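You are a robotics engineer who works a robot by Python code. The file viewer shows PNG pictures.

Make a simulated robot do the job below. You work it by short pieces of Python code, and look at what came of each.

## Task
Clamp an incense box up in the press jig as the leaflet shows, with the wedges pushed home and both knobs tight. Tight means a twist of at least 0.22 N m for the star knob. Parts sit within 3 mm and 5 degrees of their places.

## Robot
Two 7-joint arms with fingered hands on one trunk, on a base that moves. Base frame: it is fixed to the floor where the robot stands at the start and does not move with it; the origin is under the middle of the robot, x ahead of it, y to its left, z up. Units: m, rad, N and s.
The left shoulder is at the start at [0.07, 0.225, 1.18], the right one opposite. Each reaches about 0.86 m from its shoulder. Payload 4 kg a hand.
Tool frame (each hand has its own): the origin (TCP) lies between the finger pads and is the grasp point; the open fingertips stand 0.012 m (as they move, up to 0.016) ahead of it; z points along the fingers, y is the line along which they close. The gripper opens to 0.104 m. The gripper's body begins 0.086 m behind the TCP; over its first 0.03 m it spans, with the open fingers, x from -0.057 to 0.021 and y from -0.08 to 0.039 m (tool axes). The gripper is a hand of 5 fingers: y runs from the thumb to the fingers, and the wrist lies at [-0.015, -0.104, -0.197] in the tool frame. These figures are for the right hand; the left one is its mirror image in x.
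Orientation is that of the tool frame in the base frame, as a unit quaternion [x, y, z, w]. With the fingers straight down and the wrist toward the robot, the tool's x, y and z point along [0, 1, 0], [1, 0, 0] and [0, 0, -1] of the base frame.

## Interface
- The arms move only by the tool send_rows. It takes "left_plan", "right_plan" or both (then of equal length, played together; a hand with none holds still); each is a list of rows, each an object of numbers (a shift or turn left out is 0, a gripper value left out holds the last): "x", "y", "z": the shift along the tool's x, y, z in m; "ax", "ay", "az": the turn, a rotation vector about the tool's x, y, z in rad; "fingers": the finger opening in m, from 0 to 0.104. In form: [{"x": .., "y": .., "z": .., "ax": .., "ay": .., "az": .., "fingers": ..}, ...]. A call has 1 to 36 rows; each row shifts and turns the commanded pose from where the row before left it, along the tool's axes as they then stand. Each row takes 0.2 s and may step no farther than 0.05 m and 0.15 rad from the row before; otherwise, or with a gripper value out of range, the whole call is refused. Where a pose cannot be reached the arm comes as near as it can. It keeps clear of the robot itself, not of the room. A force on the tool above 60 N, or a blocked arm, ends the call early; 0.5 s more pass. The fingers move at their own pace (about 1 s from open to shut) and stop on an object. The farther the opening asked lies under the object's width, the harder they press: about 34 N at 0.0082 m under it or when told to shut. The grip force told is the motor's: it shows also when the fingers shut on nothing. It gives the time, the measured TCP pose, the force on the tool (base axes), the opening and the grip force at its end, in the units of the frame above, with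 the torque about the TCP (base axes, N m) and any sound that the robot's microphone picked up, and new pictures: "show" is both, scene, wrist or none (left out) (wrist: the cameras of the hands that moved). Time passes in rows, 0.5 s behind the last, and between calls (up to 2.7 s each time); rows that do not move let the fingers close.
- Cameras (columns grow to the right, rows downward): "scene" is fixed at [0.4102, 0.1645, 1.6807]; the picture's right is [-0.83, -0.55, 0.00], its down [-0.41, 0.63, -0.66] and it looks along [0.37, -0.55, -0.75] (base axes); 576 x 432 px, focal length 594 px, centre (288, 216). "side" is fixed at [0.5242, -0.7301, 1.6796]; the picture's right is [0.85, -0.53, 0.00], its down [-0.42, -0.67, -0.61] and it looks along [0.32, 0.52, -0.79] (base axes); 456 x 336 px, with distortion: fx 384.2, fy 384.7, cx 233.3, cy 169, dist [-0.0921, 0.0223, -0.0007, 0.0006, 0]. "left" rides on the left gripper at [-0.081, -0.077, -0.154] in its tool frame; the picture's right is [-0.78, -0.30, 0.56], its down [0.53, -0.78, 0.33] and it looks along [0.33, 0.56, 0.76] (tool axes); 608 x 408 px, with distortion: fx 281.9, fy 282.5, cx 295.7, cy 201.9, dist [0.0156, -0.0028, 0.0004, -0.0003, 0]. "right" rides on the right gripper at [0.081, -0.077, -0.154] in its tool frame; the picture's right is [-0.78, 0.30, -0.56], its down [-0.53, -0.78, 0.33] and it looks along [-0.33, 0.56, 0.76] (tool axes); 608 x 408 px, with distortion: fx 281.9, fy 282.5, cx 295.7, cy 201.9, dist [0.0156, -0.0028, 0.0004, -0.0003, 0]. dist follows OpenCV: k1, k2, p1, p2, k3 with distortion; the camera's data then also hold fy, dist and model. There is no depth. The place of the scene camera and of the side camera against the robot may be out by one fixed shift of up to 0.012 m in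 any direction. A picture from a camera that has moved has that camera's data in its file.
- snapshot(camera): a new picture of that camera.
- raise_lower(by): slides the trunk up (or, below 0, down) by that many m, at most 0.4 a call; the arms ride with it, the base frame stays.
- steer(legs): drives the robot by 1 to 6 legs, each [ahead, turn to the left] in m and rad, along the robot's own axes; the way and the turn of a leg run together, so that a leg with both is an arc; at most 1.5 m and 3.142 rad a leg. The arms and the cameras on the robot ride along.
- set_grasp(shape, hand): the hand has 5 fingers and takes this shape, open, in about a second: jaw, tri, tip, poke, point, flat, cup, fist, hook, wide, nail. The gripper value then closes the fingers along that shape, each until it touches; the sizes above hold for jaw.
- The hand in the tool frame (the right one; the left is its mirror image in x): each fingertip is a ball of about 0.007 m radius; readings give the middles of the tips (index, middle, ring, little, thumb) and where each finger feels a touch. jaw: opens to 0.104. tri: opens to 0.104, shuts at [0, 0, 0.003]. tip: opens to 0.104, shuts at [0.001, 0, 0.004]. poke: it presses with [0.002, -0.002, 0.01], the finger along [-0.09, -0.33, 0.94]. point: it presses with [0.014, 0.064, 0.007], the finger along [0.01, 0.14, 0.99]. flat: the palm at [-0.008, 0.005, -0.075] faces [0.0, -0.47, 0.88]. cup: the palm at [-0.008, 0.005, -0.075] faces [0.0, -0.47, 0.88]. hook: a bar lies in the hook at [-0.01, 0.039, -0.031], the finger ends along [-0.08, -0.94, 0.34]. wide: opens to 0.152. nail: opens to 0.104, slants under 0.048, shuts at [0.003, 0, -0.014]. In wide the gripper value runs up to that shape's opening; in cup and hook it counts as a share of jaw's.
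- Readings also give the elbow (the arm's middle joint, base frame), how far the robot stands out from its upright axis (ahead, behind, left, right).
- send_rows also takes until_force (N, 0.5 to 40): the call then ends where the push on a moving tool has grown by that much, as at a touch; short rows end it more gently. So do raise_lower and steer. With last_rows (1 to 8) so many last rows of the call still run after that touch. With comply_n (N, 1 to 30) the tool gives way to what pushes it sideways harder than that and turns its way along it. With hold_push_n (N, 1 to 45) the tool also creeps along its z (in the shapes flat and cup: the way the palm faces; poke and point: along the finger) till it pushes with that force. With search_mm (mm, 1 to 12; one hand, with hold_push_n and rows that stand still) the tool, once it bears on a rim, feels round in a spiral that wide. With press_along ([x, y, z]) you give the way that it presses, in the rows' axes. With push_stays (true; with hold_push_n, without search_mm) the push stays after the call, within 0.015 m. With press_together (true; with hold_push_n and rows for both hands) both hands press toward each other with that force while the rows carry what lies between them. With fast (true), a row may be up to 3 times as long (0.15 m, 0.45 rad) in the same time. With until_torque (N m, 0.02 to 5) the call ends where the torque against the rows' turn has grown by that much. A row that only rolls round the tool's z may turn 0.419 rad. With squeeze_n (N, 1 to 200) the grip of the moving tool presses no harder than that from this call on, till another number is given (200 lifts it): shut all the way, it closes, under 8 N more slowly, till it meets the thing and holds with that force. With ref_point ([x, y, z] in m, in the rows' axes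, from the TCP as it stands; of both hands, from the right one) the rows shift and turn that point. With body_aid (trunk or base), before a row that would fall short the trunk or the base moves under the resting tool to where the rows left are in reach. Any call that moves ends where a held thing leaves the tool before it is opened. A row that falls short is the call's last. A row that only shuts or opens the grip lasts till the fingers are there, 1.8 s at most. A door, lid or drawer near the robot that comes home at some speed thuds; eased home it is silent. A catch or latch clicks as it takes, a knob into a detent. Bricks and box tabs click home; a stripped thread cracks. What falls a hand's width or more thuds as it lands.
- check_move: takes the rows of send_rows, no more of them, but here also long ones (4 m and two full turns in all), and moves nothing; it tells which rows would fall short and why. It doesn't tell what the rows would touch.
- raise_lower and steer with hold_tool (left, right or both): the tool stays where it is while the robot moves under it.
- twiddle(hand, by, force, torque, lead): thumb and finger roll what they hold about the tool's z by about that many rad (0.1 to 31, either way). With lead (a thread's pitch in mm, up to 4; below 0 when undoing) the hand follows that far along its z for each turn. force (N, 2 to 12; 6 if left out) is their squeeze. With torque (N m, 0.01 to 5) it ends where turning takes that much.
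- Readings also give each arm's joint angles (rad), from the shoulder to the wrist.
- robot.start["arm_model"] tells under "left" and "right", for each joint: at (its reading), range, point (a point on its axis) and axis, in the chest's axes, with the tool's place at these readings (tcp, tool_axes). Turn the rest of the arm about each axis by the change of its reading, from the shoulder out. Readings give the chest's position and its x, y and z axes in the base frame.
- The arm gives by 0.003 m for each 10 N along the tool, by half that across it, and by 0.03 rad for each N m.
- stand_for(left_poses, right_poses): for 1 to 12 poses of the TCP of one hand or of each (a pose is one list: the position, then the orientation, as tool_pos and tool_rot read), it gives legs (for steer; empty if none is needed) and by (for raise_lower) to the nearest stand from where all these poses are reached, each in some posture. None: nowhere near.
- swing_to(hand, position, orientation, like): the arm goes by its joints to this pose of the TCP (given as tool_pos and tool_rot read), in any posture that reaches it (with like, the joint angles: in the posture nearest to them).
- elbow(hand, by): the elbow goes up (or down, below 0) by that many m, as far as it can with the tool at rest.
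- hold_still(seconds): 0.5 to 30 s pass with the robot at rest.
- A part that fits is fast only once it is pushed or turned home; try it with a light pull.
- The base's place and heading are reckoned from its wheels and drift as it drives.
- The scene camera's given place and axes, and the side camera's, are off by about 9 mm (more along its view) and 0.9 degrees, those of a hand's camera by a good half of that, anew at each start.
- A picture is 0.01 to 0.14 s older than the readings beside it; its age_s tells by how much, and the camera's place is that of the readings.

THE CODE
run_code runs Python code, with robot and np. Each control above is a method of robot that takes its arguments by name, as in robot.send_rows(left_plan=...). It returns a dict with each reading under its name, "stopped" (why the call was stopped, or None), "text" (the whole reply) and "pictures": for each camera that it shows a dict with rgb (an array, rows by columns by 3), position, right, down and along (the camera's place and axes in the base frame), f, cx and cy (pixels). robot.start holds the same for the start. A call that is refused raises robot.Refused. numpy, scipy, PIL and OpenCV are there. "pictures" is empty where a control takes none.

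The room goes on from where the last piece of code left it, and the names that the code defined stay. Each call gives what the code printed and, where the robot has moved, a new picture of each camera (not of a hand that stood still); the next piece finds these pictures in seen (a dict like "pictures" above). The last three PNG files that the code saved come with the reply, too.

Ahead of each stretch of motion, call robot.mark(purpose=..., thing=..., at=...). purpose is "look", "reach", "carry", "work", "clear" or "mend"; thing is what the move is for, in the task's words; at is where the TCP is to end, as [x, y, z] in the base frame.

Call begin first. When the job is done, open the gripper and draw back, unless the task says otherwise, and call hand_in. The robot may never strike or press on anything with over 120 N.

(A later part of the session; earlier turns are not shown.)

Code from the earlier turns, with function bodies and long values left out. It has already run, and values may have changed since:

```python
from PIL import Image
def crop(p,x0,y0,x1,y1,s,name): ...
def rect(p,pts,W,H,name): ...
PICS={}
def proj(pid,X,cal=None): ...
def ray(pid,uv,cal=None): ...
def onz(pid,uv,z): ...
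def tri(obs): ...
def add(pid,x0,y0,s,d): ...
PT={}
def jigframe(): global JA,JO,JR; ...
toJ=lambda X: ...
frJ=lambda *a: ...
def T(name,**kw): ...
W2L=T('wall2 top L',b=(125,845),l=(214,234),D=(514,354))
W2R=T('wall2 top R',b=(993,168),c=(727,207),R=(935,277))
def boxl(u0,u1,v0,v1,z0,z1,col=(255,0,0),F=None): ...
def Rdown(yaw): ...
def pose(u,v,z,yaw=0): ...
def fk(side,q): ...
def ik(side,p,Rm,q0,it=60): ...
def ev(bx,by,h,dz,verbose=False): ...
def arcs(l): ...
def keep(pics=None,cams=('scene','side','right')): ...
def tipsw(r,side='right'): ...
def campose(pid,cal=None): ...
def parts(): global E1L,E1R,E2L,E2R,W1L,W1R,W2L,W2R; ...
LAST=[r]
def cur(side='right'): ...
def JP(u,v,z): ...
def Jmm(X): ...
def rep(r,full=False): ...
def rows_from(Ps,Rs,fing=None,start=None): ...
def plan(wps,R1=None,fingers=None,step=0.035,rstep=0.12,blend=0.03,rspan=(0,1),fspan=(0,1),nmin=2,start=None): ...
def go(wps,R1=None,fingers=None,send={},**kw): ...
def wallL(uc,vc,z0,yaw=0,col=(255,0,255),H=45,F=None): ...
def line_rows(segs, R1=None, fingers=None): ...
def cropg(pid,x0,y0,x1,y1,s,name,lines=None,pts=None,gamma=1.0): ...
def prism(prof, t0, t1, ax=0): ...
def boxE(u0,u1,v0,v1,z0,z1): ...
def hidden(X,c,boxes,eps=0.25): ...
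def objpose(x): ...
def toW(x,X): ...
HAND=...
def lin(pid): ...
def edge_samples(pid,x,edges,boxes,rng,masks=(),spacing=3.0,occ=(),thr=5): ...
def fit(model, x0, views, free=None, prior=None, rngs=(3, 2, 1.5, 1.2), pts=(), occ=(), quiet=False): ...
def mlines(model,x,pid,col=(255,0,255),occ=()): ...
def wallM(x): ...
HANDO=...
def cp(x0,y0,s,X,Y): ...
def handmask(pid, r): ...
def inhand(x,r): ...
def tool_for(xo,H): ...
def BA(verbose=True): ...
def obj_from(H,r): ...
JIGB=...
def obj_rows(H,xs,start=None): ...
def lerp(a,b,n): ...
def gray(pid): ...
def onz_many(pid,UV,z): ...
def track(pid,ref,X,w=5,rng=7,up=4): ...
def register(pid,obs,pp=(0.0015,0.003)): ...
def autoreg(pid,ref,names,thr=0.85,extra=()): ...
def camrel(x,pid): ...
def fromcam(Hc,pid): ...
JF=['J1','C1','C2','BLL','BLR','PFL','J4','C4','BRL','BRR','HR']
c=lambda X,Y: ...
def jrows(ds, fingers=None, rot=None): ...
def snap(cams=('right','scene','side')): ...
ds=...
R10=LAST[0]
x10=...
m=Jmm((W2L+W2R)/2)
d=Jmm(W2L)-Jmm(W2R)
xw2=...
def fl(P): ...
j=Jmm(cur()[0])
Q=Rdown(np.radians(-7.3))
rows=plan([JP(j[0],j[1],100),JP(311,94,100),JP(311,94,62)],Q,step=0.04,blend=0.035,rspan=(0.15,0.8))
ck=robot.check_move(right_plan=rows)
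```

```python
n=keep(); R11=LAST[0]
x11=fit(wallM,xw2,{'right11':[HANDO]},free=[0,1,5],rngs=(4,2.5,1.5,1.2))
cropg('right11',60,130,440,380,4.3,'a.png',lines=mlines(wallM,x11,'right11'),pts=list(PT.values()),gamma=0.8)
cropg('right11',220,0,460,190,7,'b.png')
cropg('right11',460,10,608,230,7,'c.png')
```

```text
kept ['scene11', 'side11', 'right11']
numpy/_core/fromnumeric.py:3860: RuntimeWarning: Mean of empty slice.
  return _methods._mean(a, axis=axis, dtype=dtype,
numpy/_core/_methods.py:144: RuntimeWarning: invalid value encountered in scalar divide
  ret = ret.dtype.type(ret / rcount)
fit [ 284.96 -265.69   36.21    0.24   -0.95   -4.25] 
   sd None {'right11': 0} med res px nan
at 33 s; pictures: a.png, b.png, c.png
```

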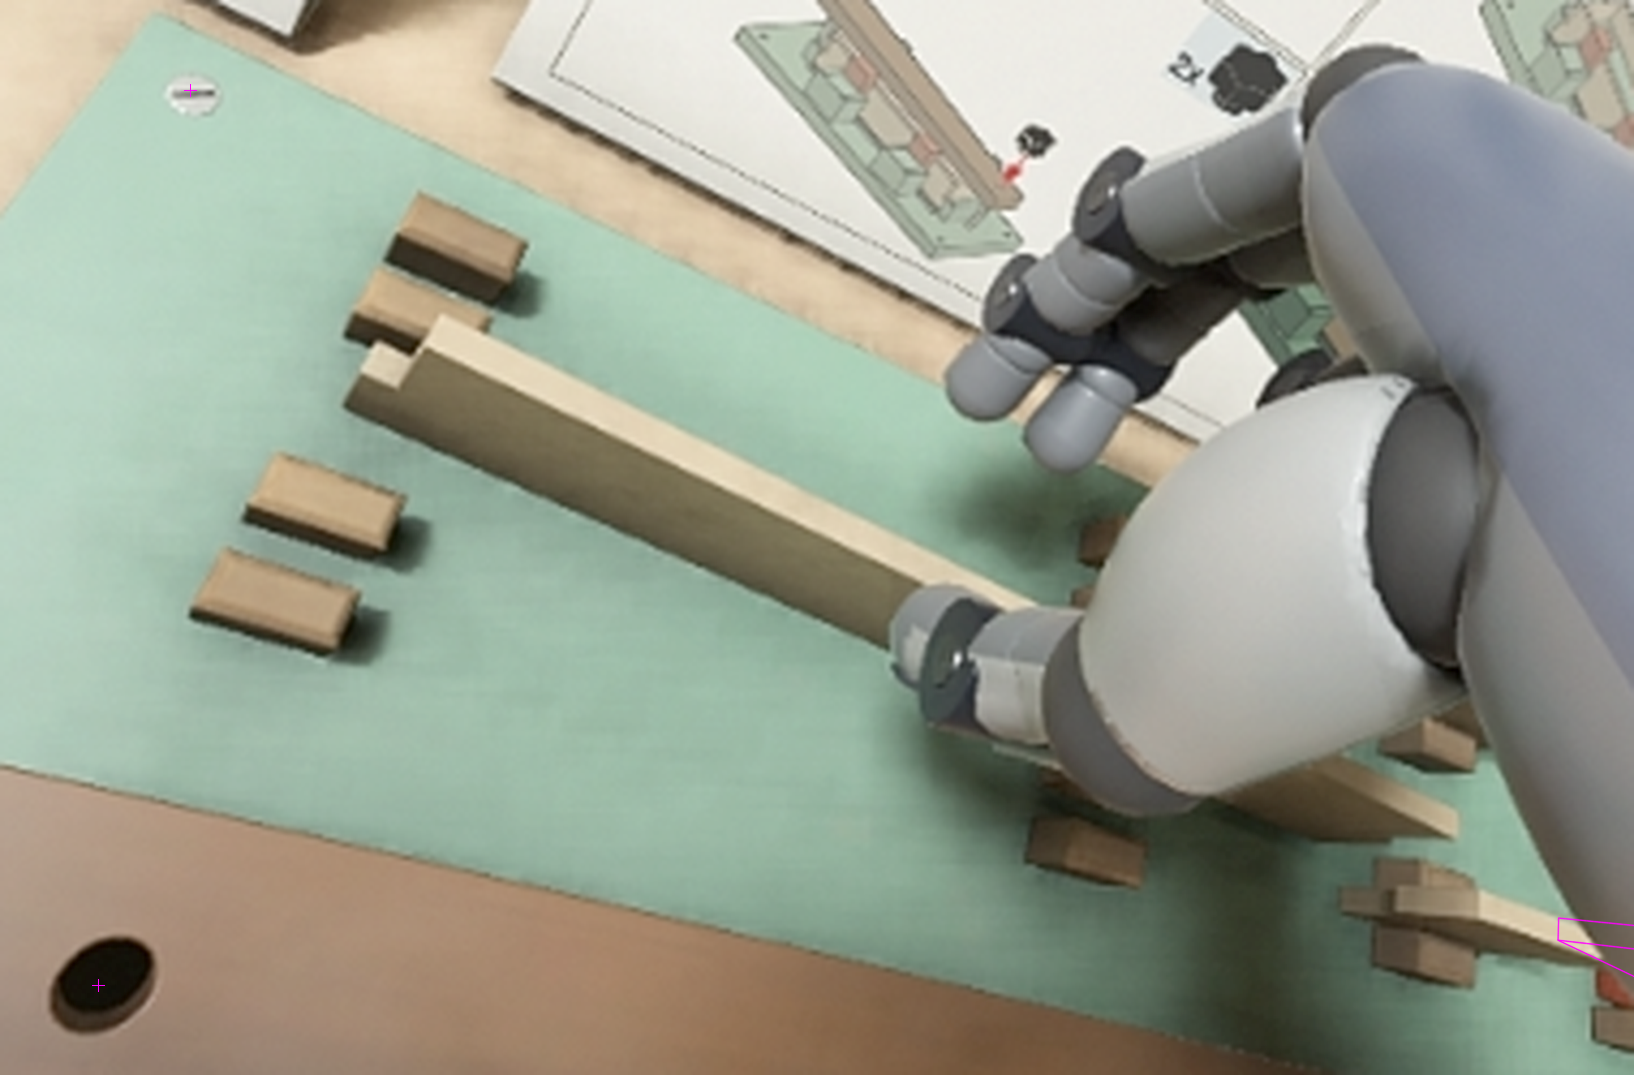

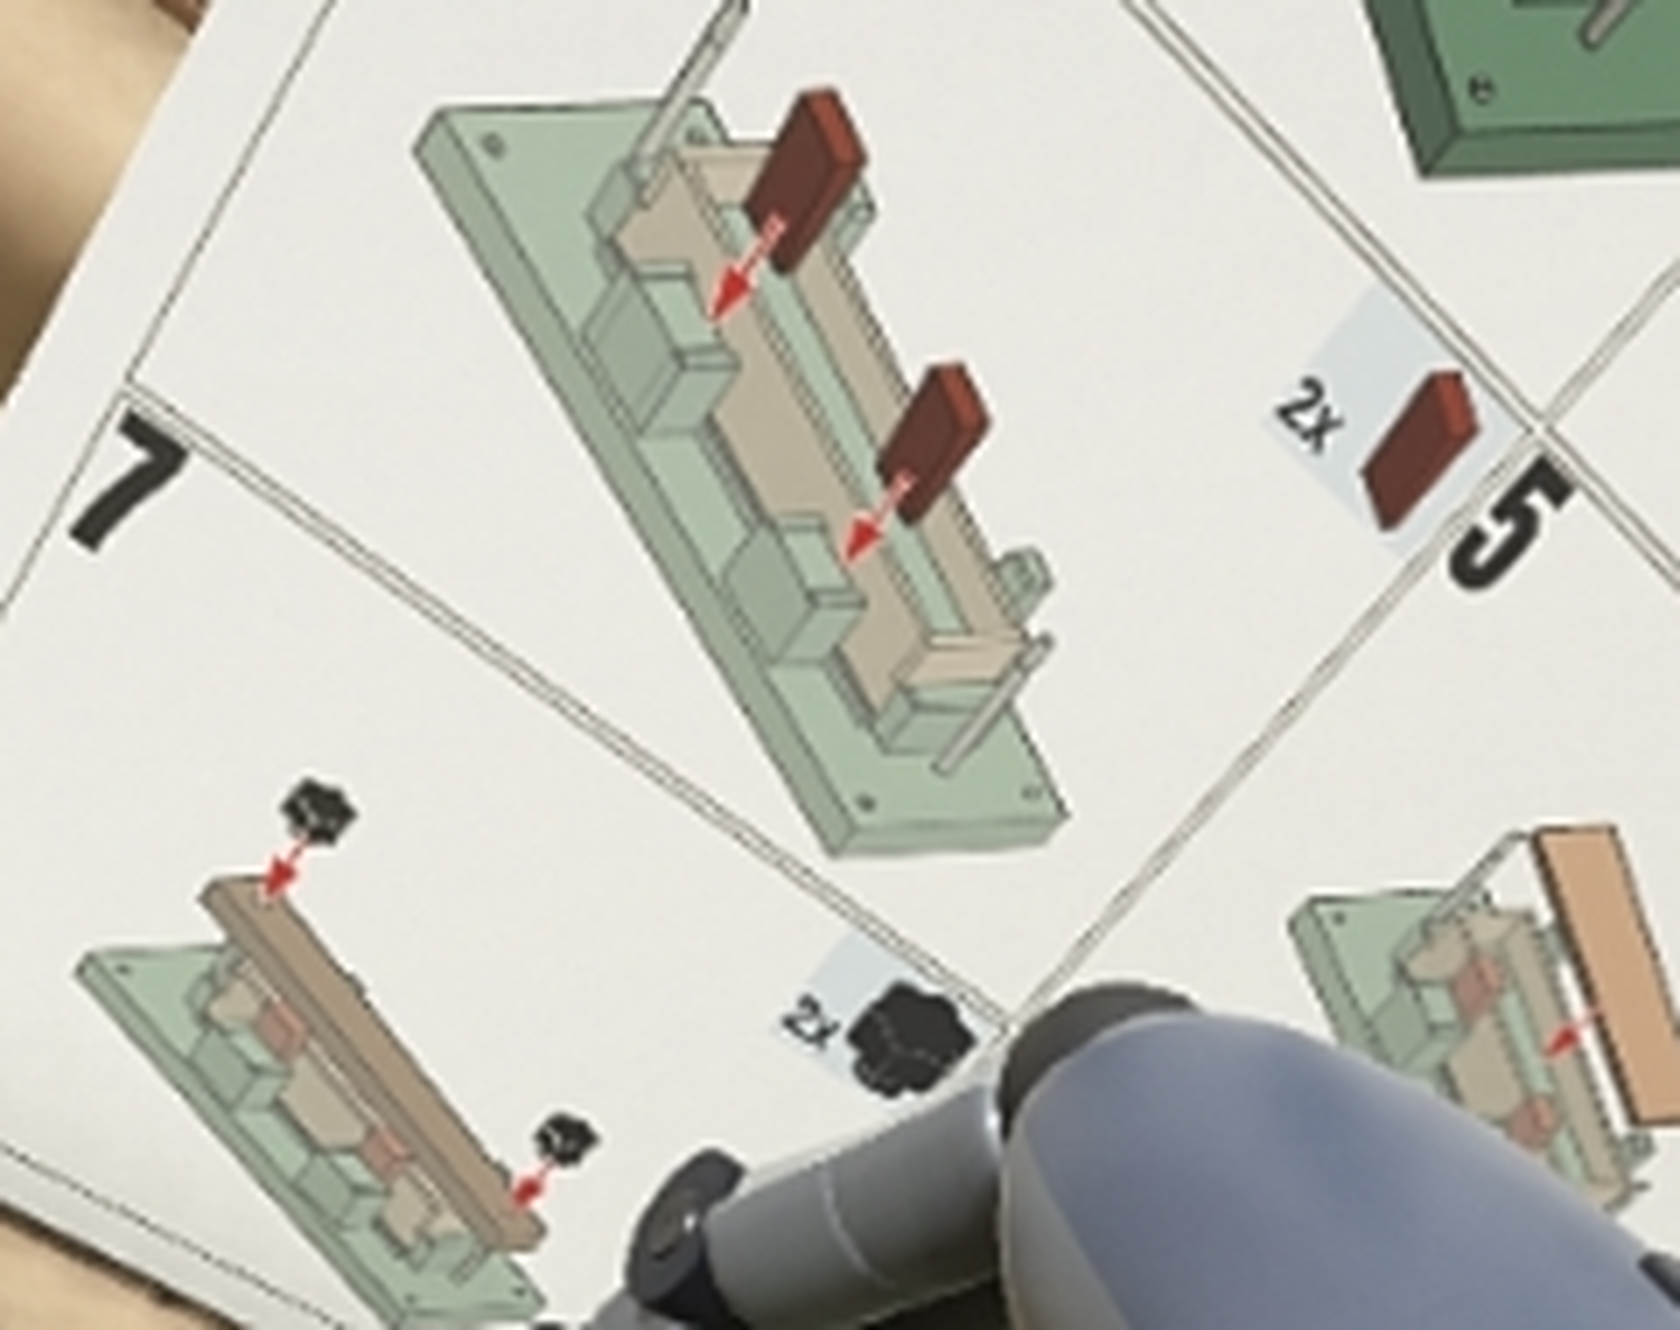

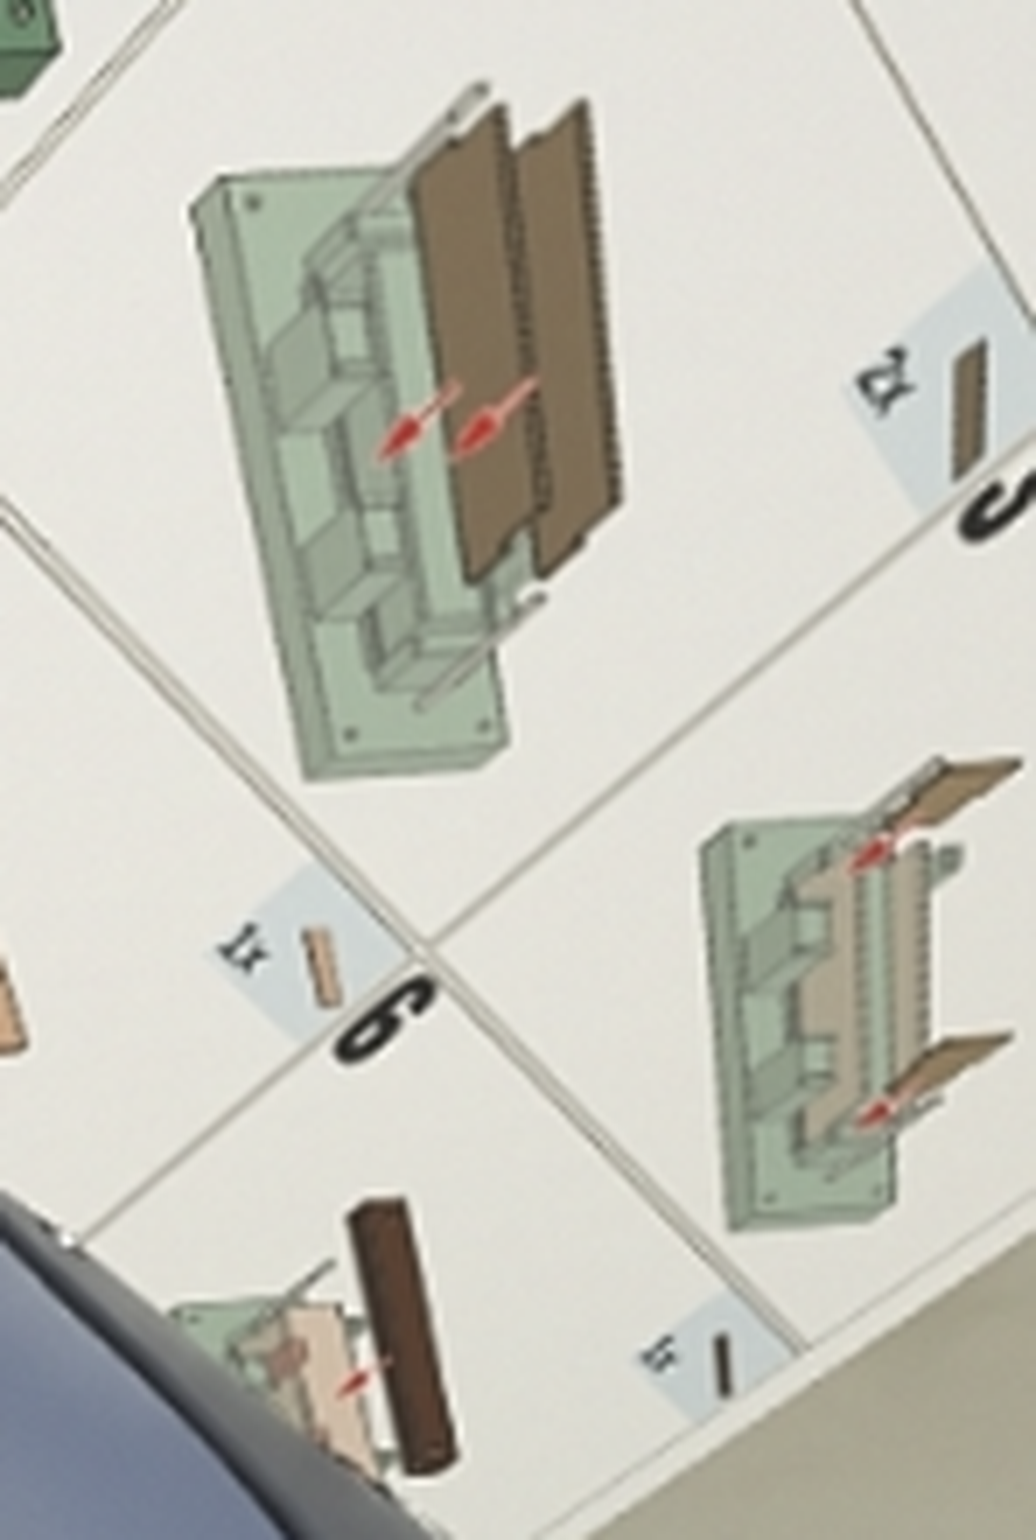

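```python
cropg('right11',60,130,440,380,4.3,'a.png',lines=mlines(wallM,xw2,'right11'),gamma=0.8)
cropg('scene11',60,190,220,330,9,'b.png',lines=mlines(wallM,xw2,'scene11'),gamma=0.7)
cropg('side11',260,110,370,230,10,'c.png',lines=mlines(wallM,xw2,'side11'),gamma=0.7)
```

```text
at 33 s; pictures: a.png, b.png, c.png
```

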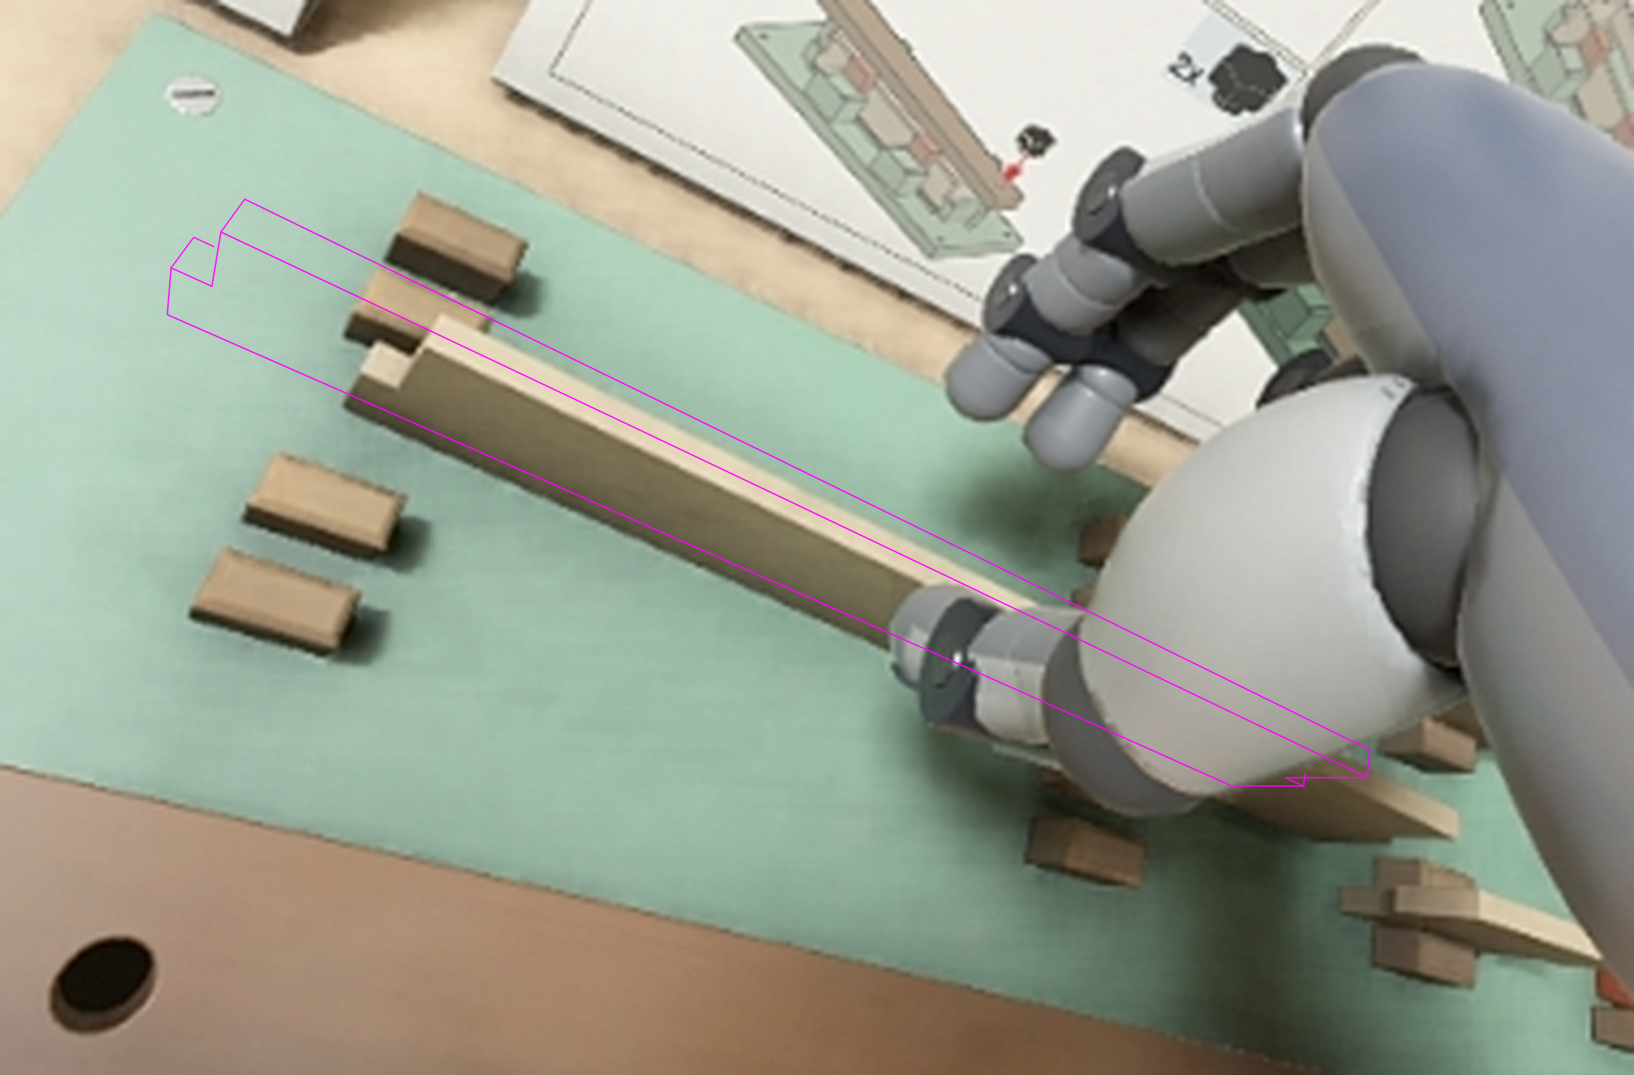

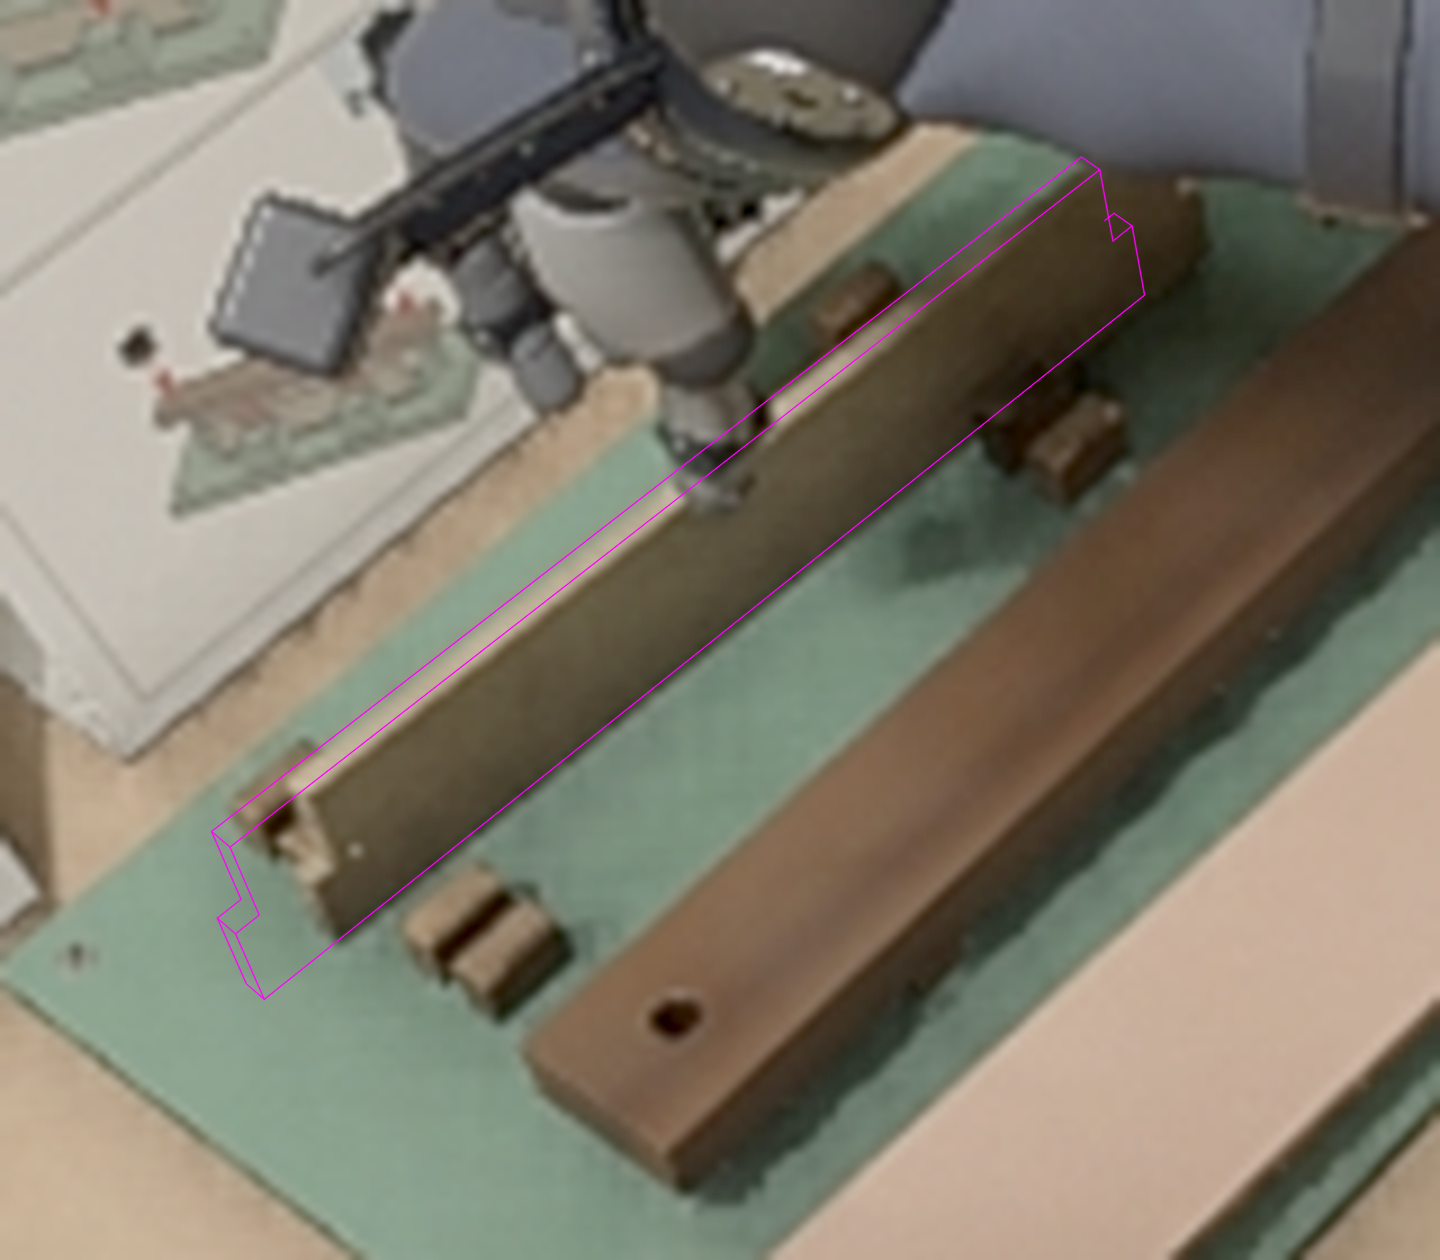

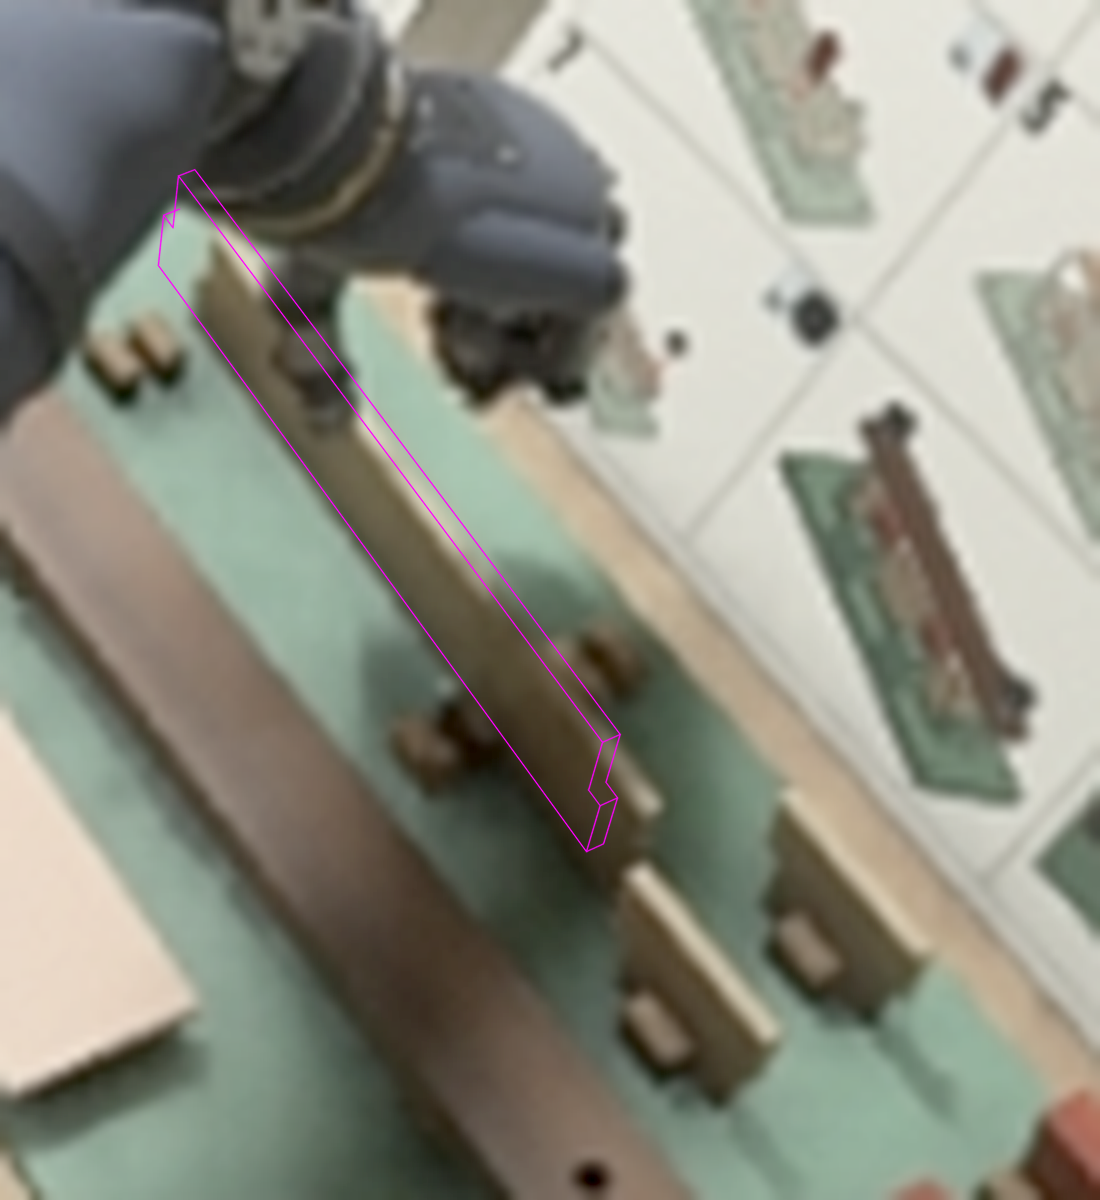

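```python
c=lambda X,Y:cp(60,130,4.3,X,Y)
register('right11',[(PT['T1'],c(193,95)),(PT['HL'],c(103,984))])
pts=[('right11',[2.8,113.3,0],c(443,313)),('right11',[-2.8,113.3,0],c(423,344)),('right11',[-2.8,119,-23],c(359,372)),('right11',[-2.8,119,-46],c(344,405)),('right11',[-2.8,-113.3,0],c(1457,838)),('scene11',[-2.8,113.3,0],cp(60,190,9,308,797))]
x=fit(wallM,xw2+[0,-24,0,0,0,0],{},pts=pts,rngs=(0,),prior=[5,10,1,0.5,0.5,3])
x11=fit(wallM,x,{'right11':[HANDO],'scene11':[handmask('scene11',R11)]},rngs=(1.5,1.2),pts=pts,prior=[2,2,1,0.5,0.5,1])
cropg('right11',60,130,440,380,4.3,'a.png',lines=mlines(wallM,x11,'right11'),gamma=0.8)
s2=robot.snapshot(camera='scene')['pictures']['scene']['rgb']
a=PICS['scene10'][1]['rgb']; b=PICS['scene11'][1]['rgb']
Image.fromarray(np.hstack([a[140:420,50:400],b[140:420,50:400]])).resize((1750,700),Image.LANCZOS).save('b.png')
print(np.abs(s2.astype(float)-b).mean(), (np.abs(s2.astype(float)-b).max(2)>40).sum())
```

```text
reg right11 shift(J,mm) [-0.2  0.3  1.2] rot mrad [ 0.5 -0.2  0.4] res [0.1 0. ]
fit [306.47  66.49  34.31  -1.36  -0.36  -4.21] 
   sd [0.24 0.14 0.48 0.23 0.34 0.13] {} med res px 0.51
fit [305.03  65.94  37.65   0.2   -0.53  -3.6 ] 
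   sd [0.1  0.1  0.26 0.14 0.08 0.05] {'right11': 166, 'scene11': 82} med res px 0.11
0.7983110425240055 0
at 33 s; pictures: a.png, b.png
```

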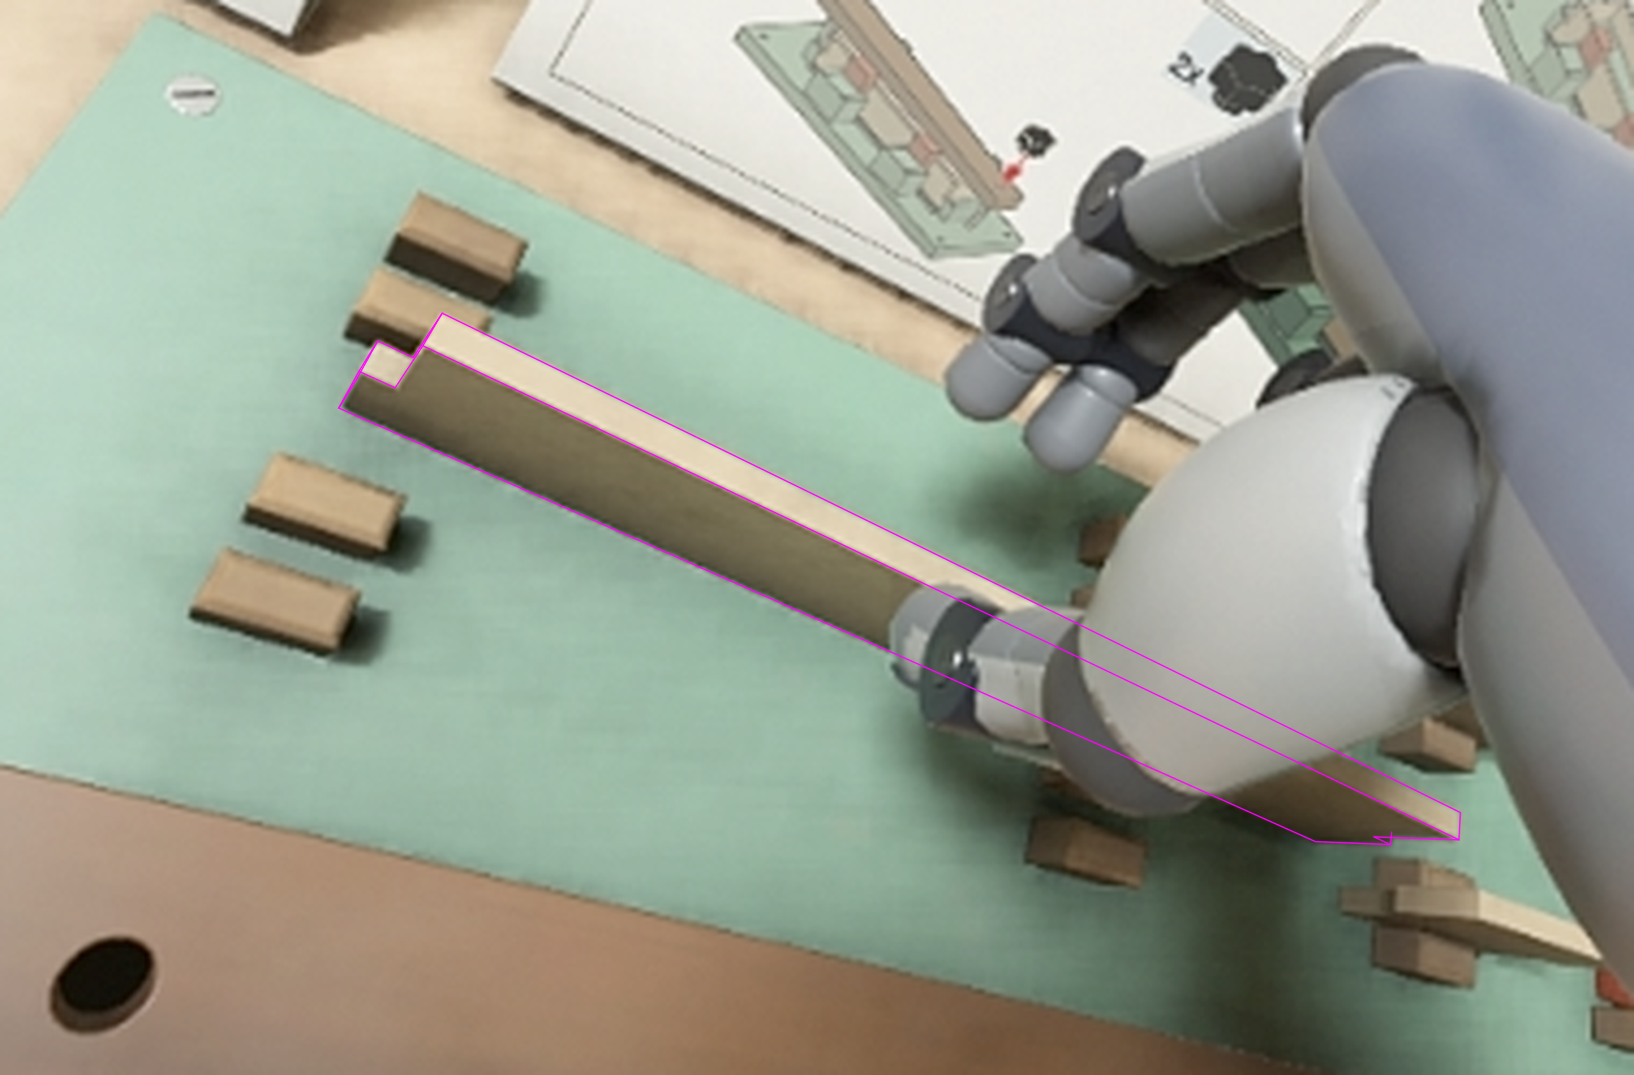

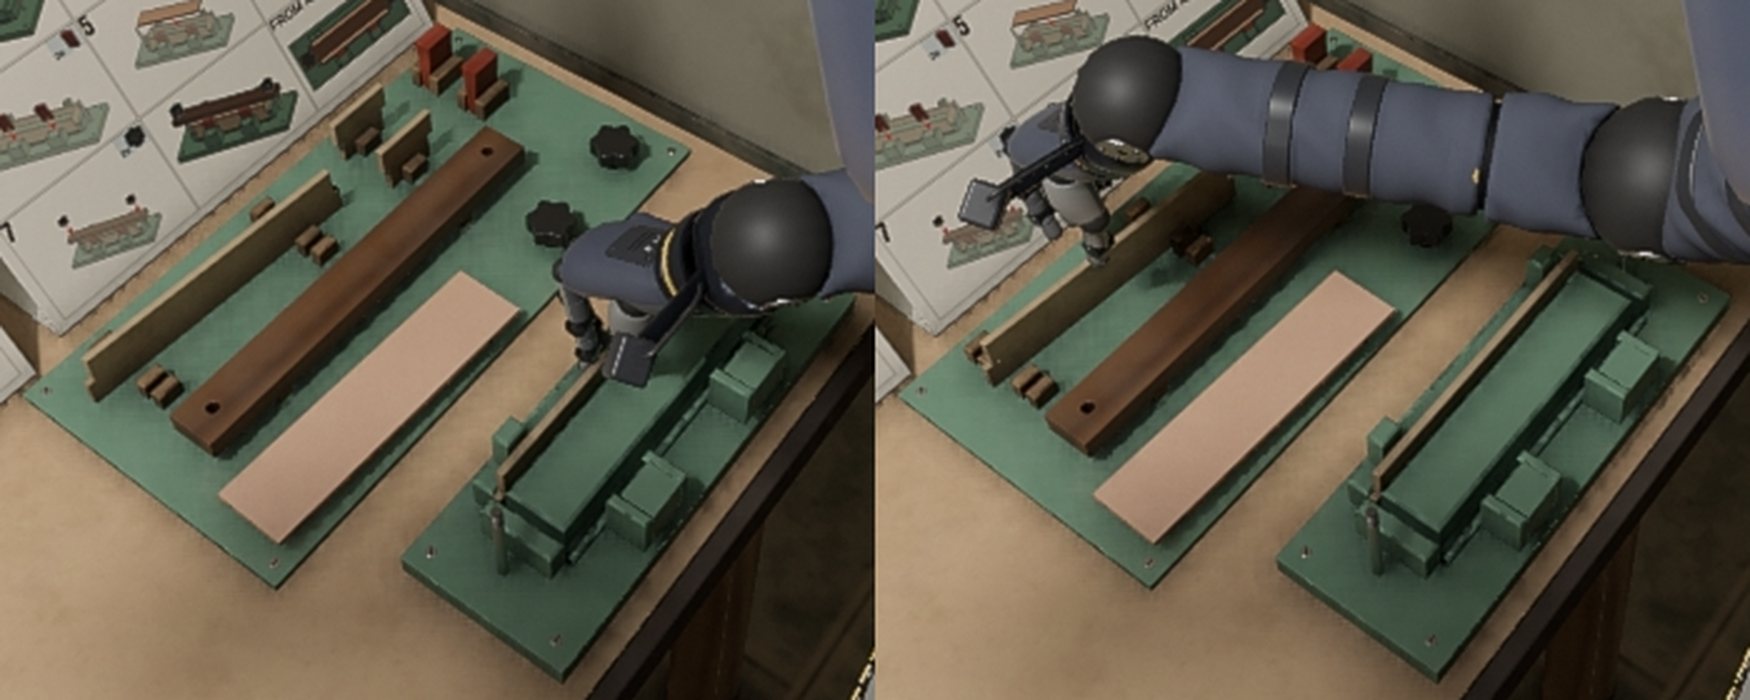

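```python
robot.mark(purpose='reach',thing='second long wall',at=fl(JP(306.8,66,31.5)))
r=go([JP(306.8,66,54),JP(306.8,66,31.3)],Rdown(np.radians(-7.6)),step=0.015,blend=0.012)
```

```text
t 34.7 stopped: None | TCP(J) [306.2  67.1  32.8] rot(J)deg [ 0.08 -0.08 -7.55] F(J) [ 0.4  0.7 -0.5] T [ 0.   -0.01 -0.02] open 0.0242 gripF 0.1
    right_fingertips: [[0.0083, 0.0204, 0.0039], [-0.0094, 0.0196, 0.0048], [-0.025, -0.0062, -0.0557], [-0.036, -0.0089, -0.0625], [-0.0002, -0.021, 0.004]]
    right_joint angles: [0.483, 0.539, -0.401, 1.244, 0.265, -1.025, 0.661]
    right_elbow: [0.6277, -0.37, 1.0487]
    right joints allow a turn about the tool's z of: [1.396, -1.396]
    trunk travel left (down, up): [-0.788, 0.152]
at 35 s; pictures: scene, right, side
```

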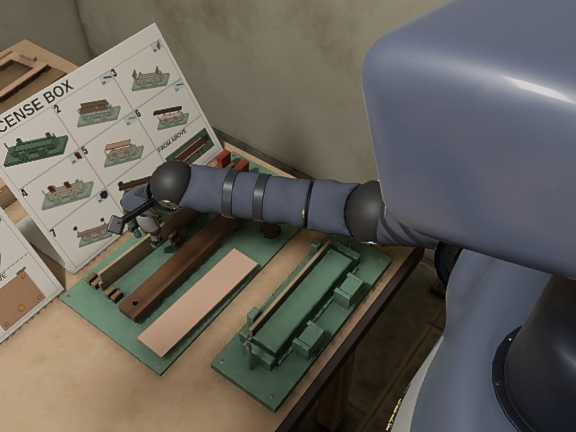

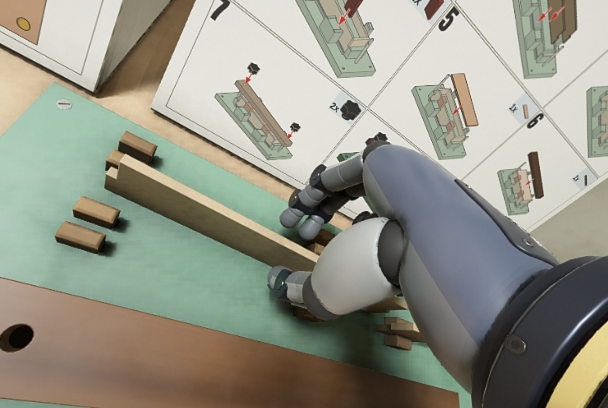

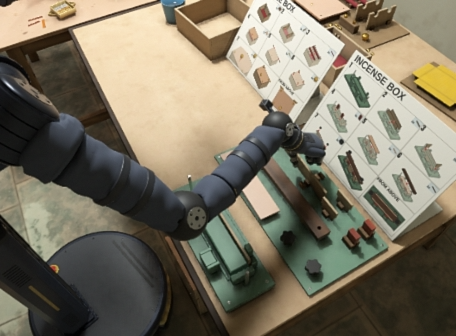

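```python
n=keep(); R12=LAST[0]
x12=fit(wallM,x11,{'right12':[HANDO]},rngs=(3,2,1.5,1.2),prior=[2,2,1,0.3,0.3,1]); print(inhand(x12,R12)[0]*1000)
r=rep(robot.send_rows(right_plan=[dict(fingers=0.009),dict(fingers=0.0)],squeeze_n=20))
```

```text
kept ['scene12', 'side12', 'right12']
fit [306.41  65.96  35.19  -0.26  -0.35  -3.7 ] 
   sd [0.21 0.19 0.43 0.21 0.11 0.09] {'right12': 196} med res px 0.07
[-1.14    0.3696 -2.3689]
t 36.6 stopped: None | TCP(J) [306.3  67.3  33.1] rot(J)deg [ 0.08 -0.08 -7.55] F(J) [ 0.4  0.8 -0.1] T [-0.019 -0.031  0.04 ] open 0.008 gripF 19.8
    right_mean force: [0.22, 0.17, -0.31]
    right_fingertips: [[0.0079, 0.0089, 0.0026], [-0.0103, 0.0091, 0.0033], [-0.0246, -0.0068, -0.0619], [-0.036, -0.0068, -0.0667], [-0.0004, -0.0059, 0.0009]]
    right_touch: [[0.0078, 0.0035, 0.0028], [-0.01, 0.0045, 0.0033], -, -, [-0.0001, -0.0009, 0.0014]]
    right_joint angles: [0.482, 0.539, -0.401, 1.244, 0.265, -1.023, 0.661]
    right_elbow: [0.6277, -0.37, 1.0487]
    right joints allow a turn about the tool's z of: [1.396, -1.396]
    trunk travel left (down, up): [-0.788, 0.152]
at 37 s; pictures: scene, right, side
```

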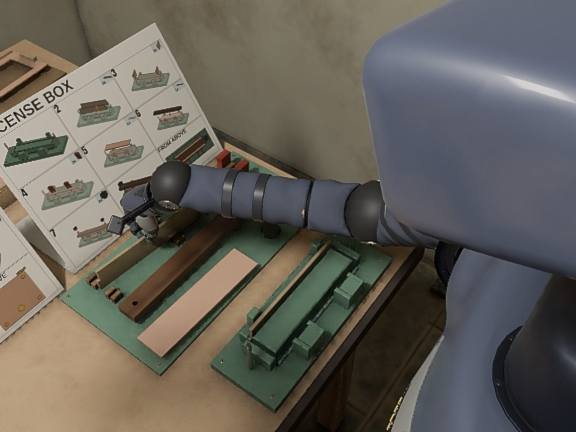

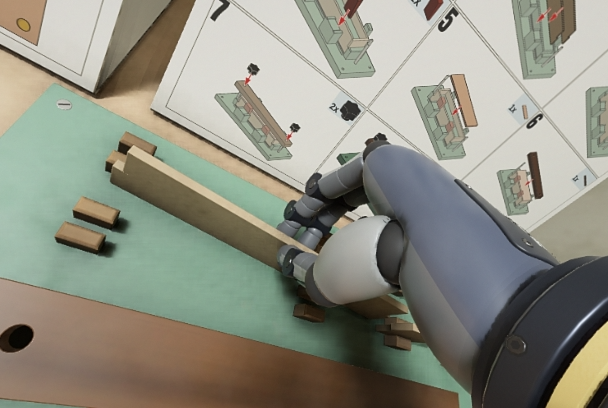

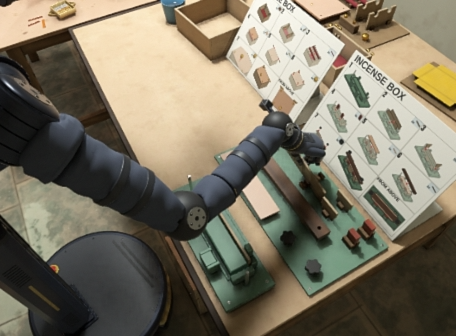

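```python
n=keep(); R13=LAST[0]
pts=[('right13',[2.8,113.3,0],np.array([132.5,145.])),('right13',[-2.8,113.3,0],np.array([127.,153.])),('right13',[-2.8,119,-46],np.array([111.,182.]))]
x=fit(wallM,x12+[2,0,0,0,0,-3],{},pts=pts,rngs=(0,),prior=[2,2,1,0.5,3,3])
x13=fit(wallM,x,{'right13':[HAND]},rngs=(2,1.5,1.2),prior=[2,2,1,0.5,2,1]); H=inhand(x13,R13); print(H[0]*1000)
cropg('right13',80,120,440,340,4.5,'a.png',lines=mlines(wallM,x13,'right13'),gamma=0.8)
P,Q=tool_for([-26.2,1,90,0,0,0],H); j=Jmm(cur()[0]); jt=Jmm(P); print(jt,np.degrees((Q*Rdown(0).inv()).as_rotvec()@JR))
rows=plan([JP(j[0],j[1],122),JP(jt[0],jt[1],122),P],Q,step=0.034,blend=0.03,rspan=(0.15,0.75))
print(len(rows),robot.check_move(right_plan=rows)['text'])
```

```text
kept ['scene13', 'side13', 'right13']
fit [309.74  65.73  35.46  -0.73   0.75  -5.62] 
   sd [1.76 0.32 0.98 0.28 0.49 0.95] {} med res px 0.22
fit [309.86  66.04  32.72  -0.12   2.68  -6.24] 
   sd [0.6  0.22 1.14 0.27 0.21 0.14] {'right13': 191} med res px 0.05
[-0.7323  3.6948  0.4066]
[-29.8925   1.8144  90.2351] [ 0.3853 -2.7405 -1.3068]
19 every row is in reach
right fingertips at the last pose, as now bent (base frame): [[0.696, -0.315, 0.884], [0.695, -0.333, 0.884], [0.675, -0.347, 0.948], [0.674, -0.358, 0.953], [0.68, -0.322, 0.885]]
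at 37 s; pictures: scene, side, a.png
```

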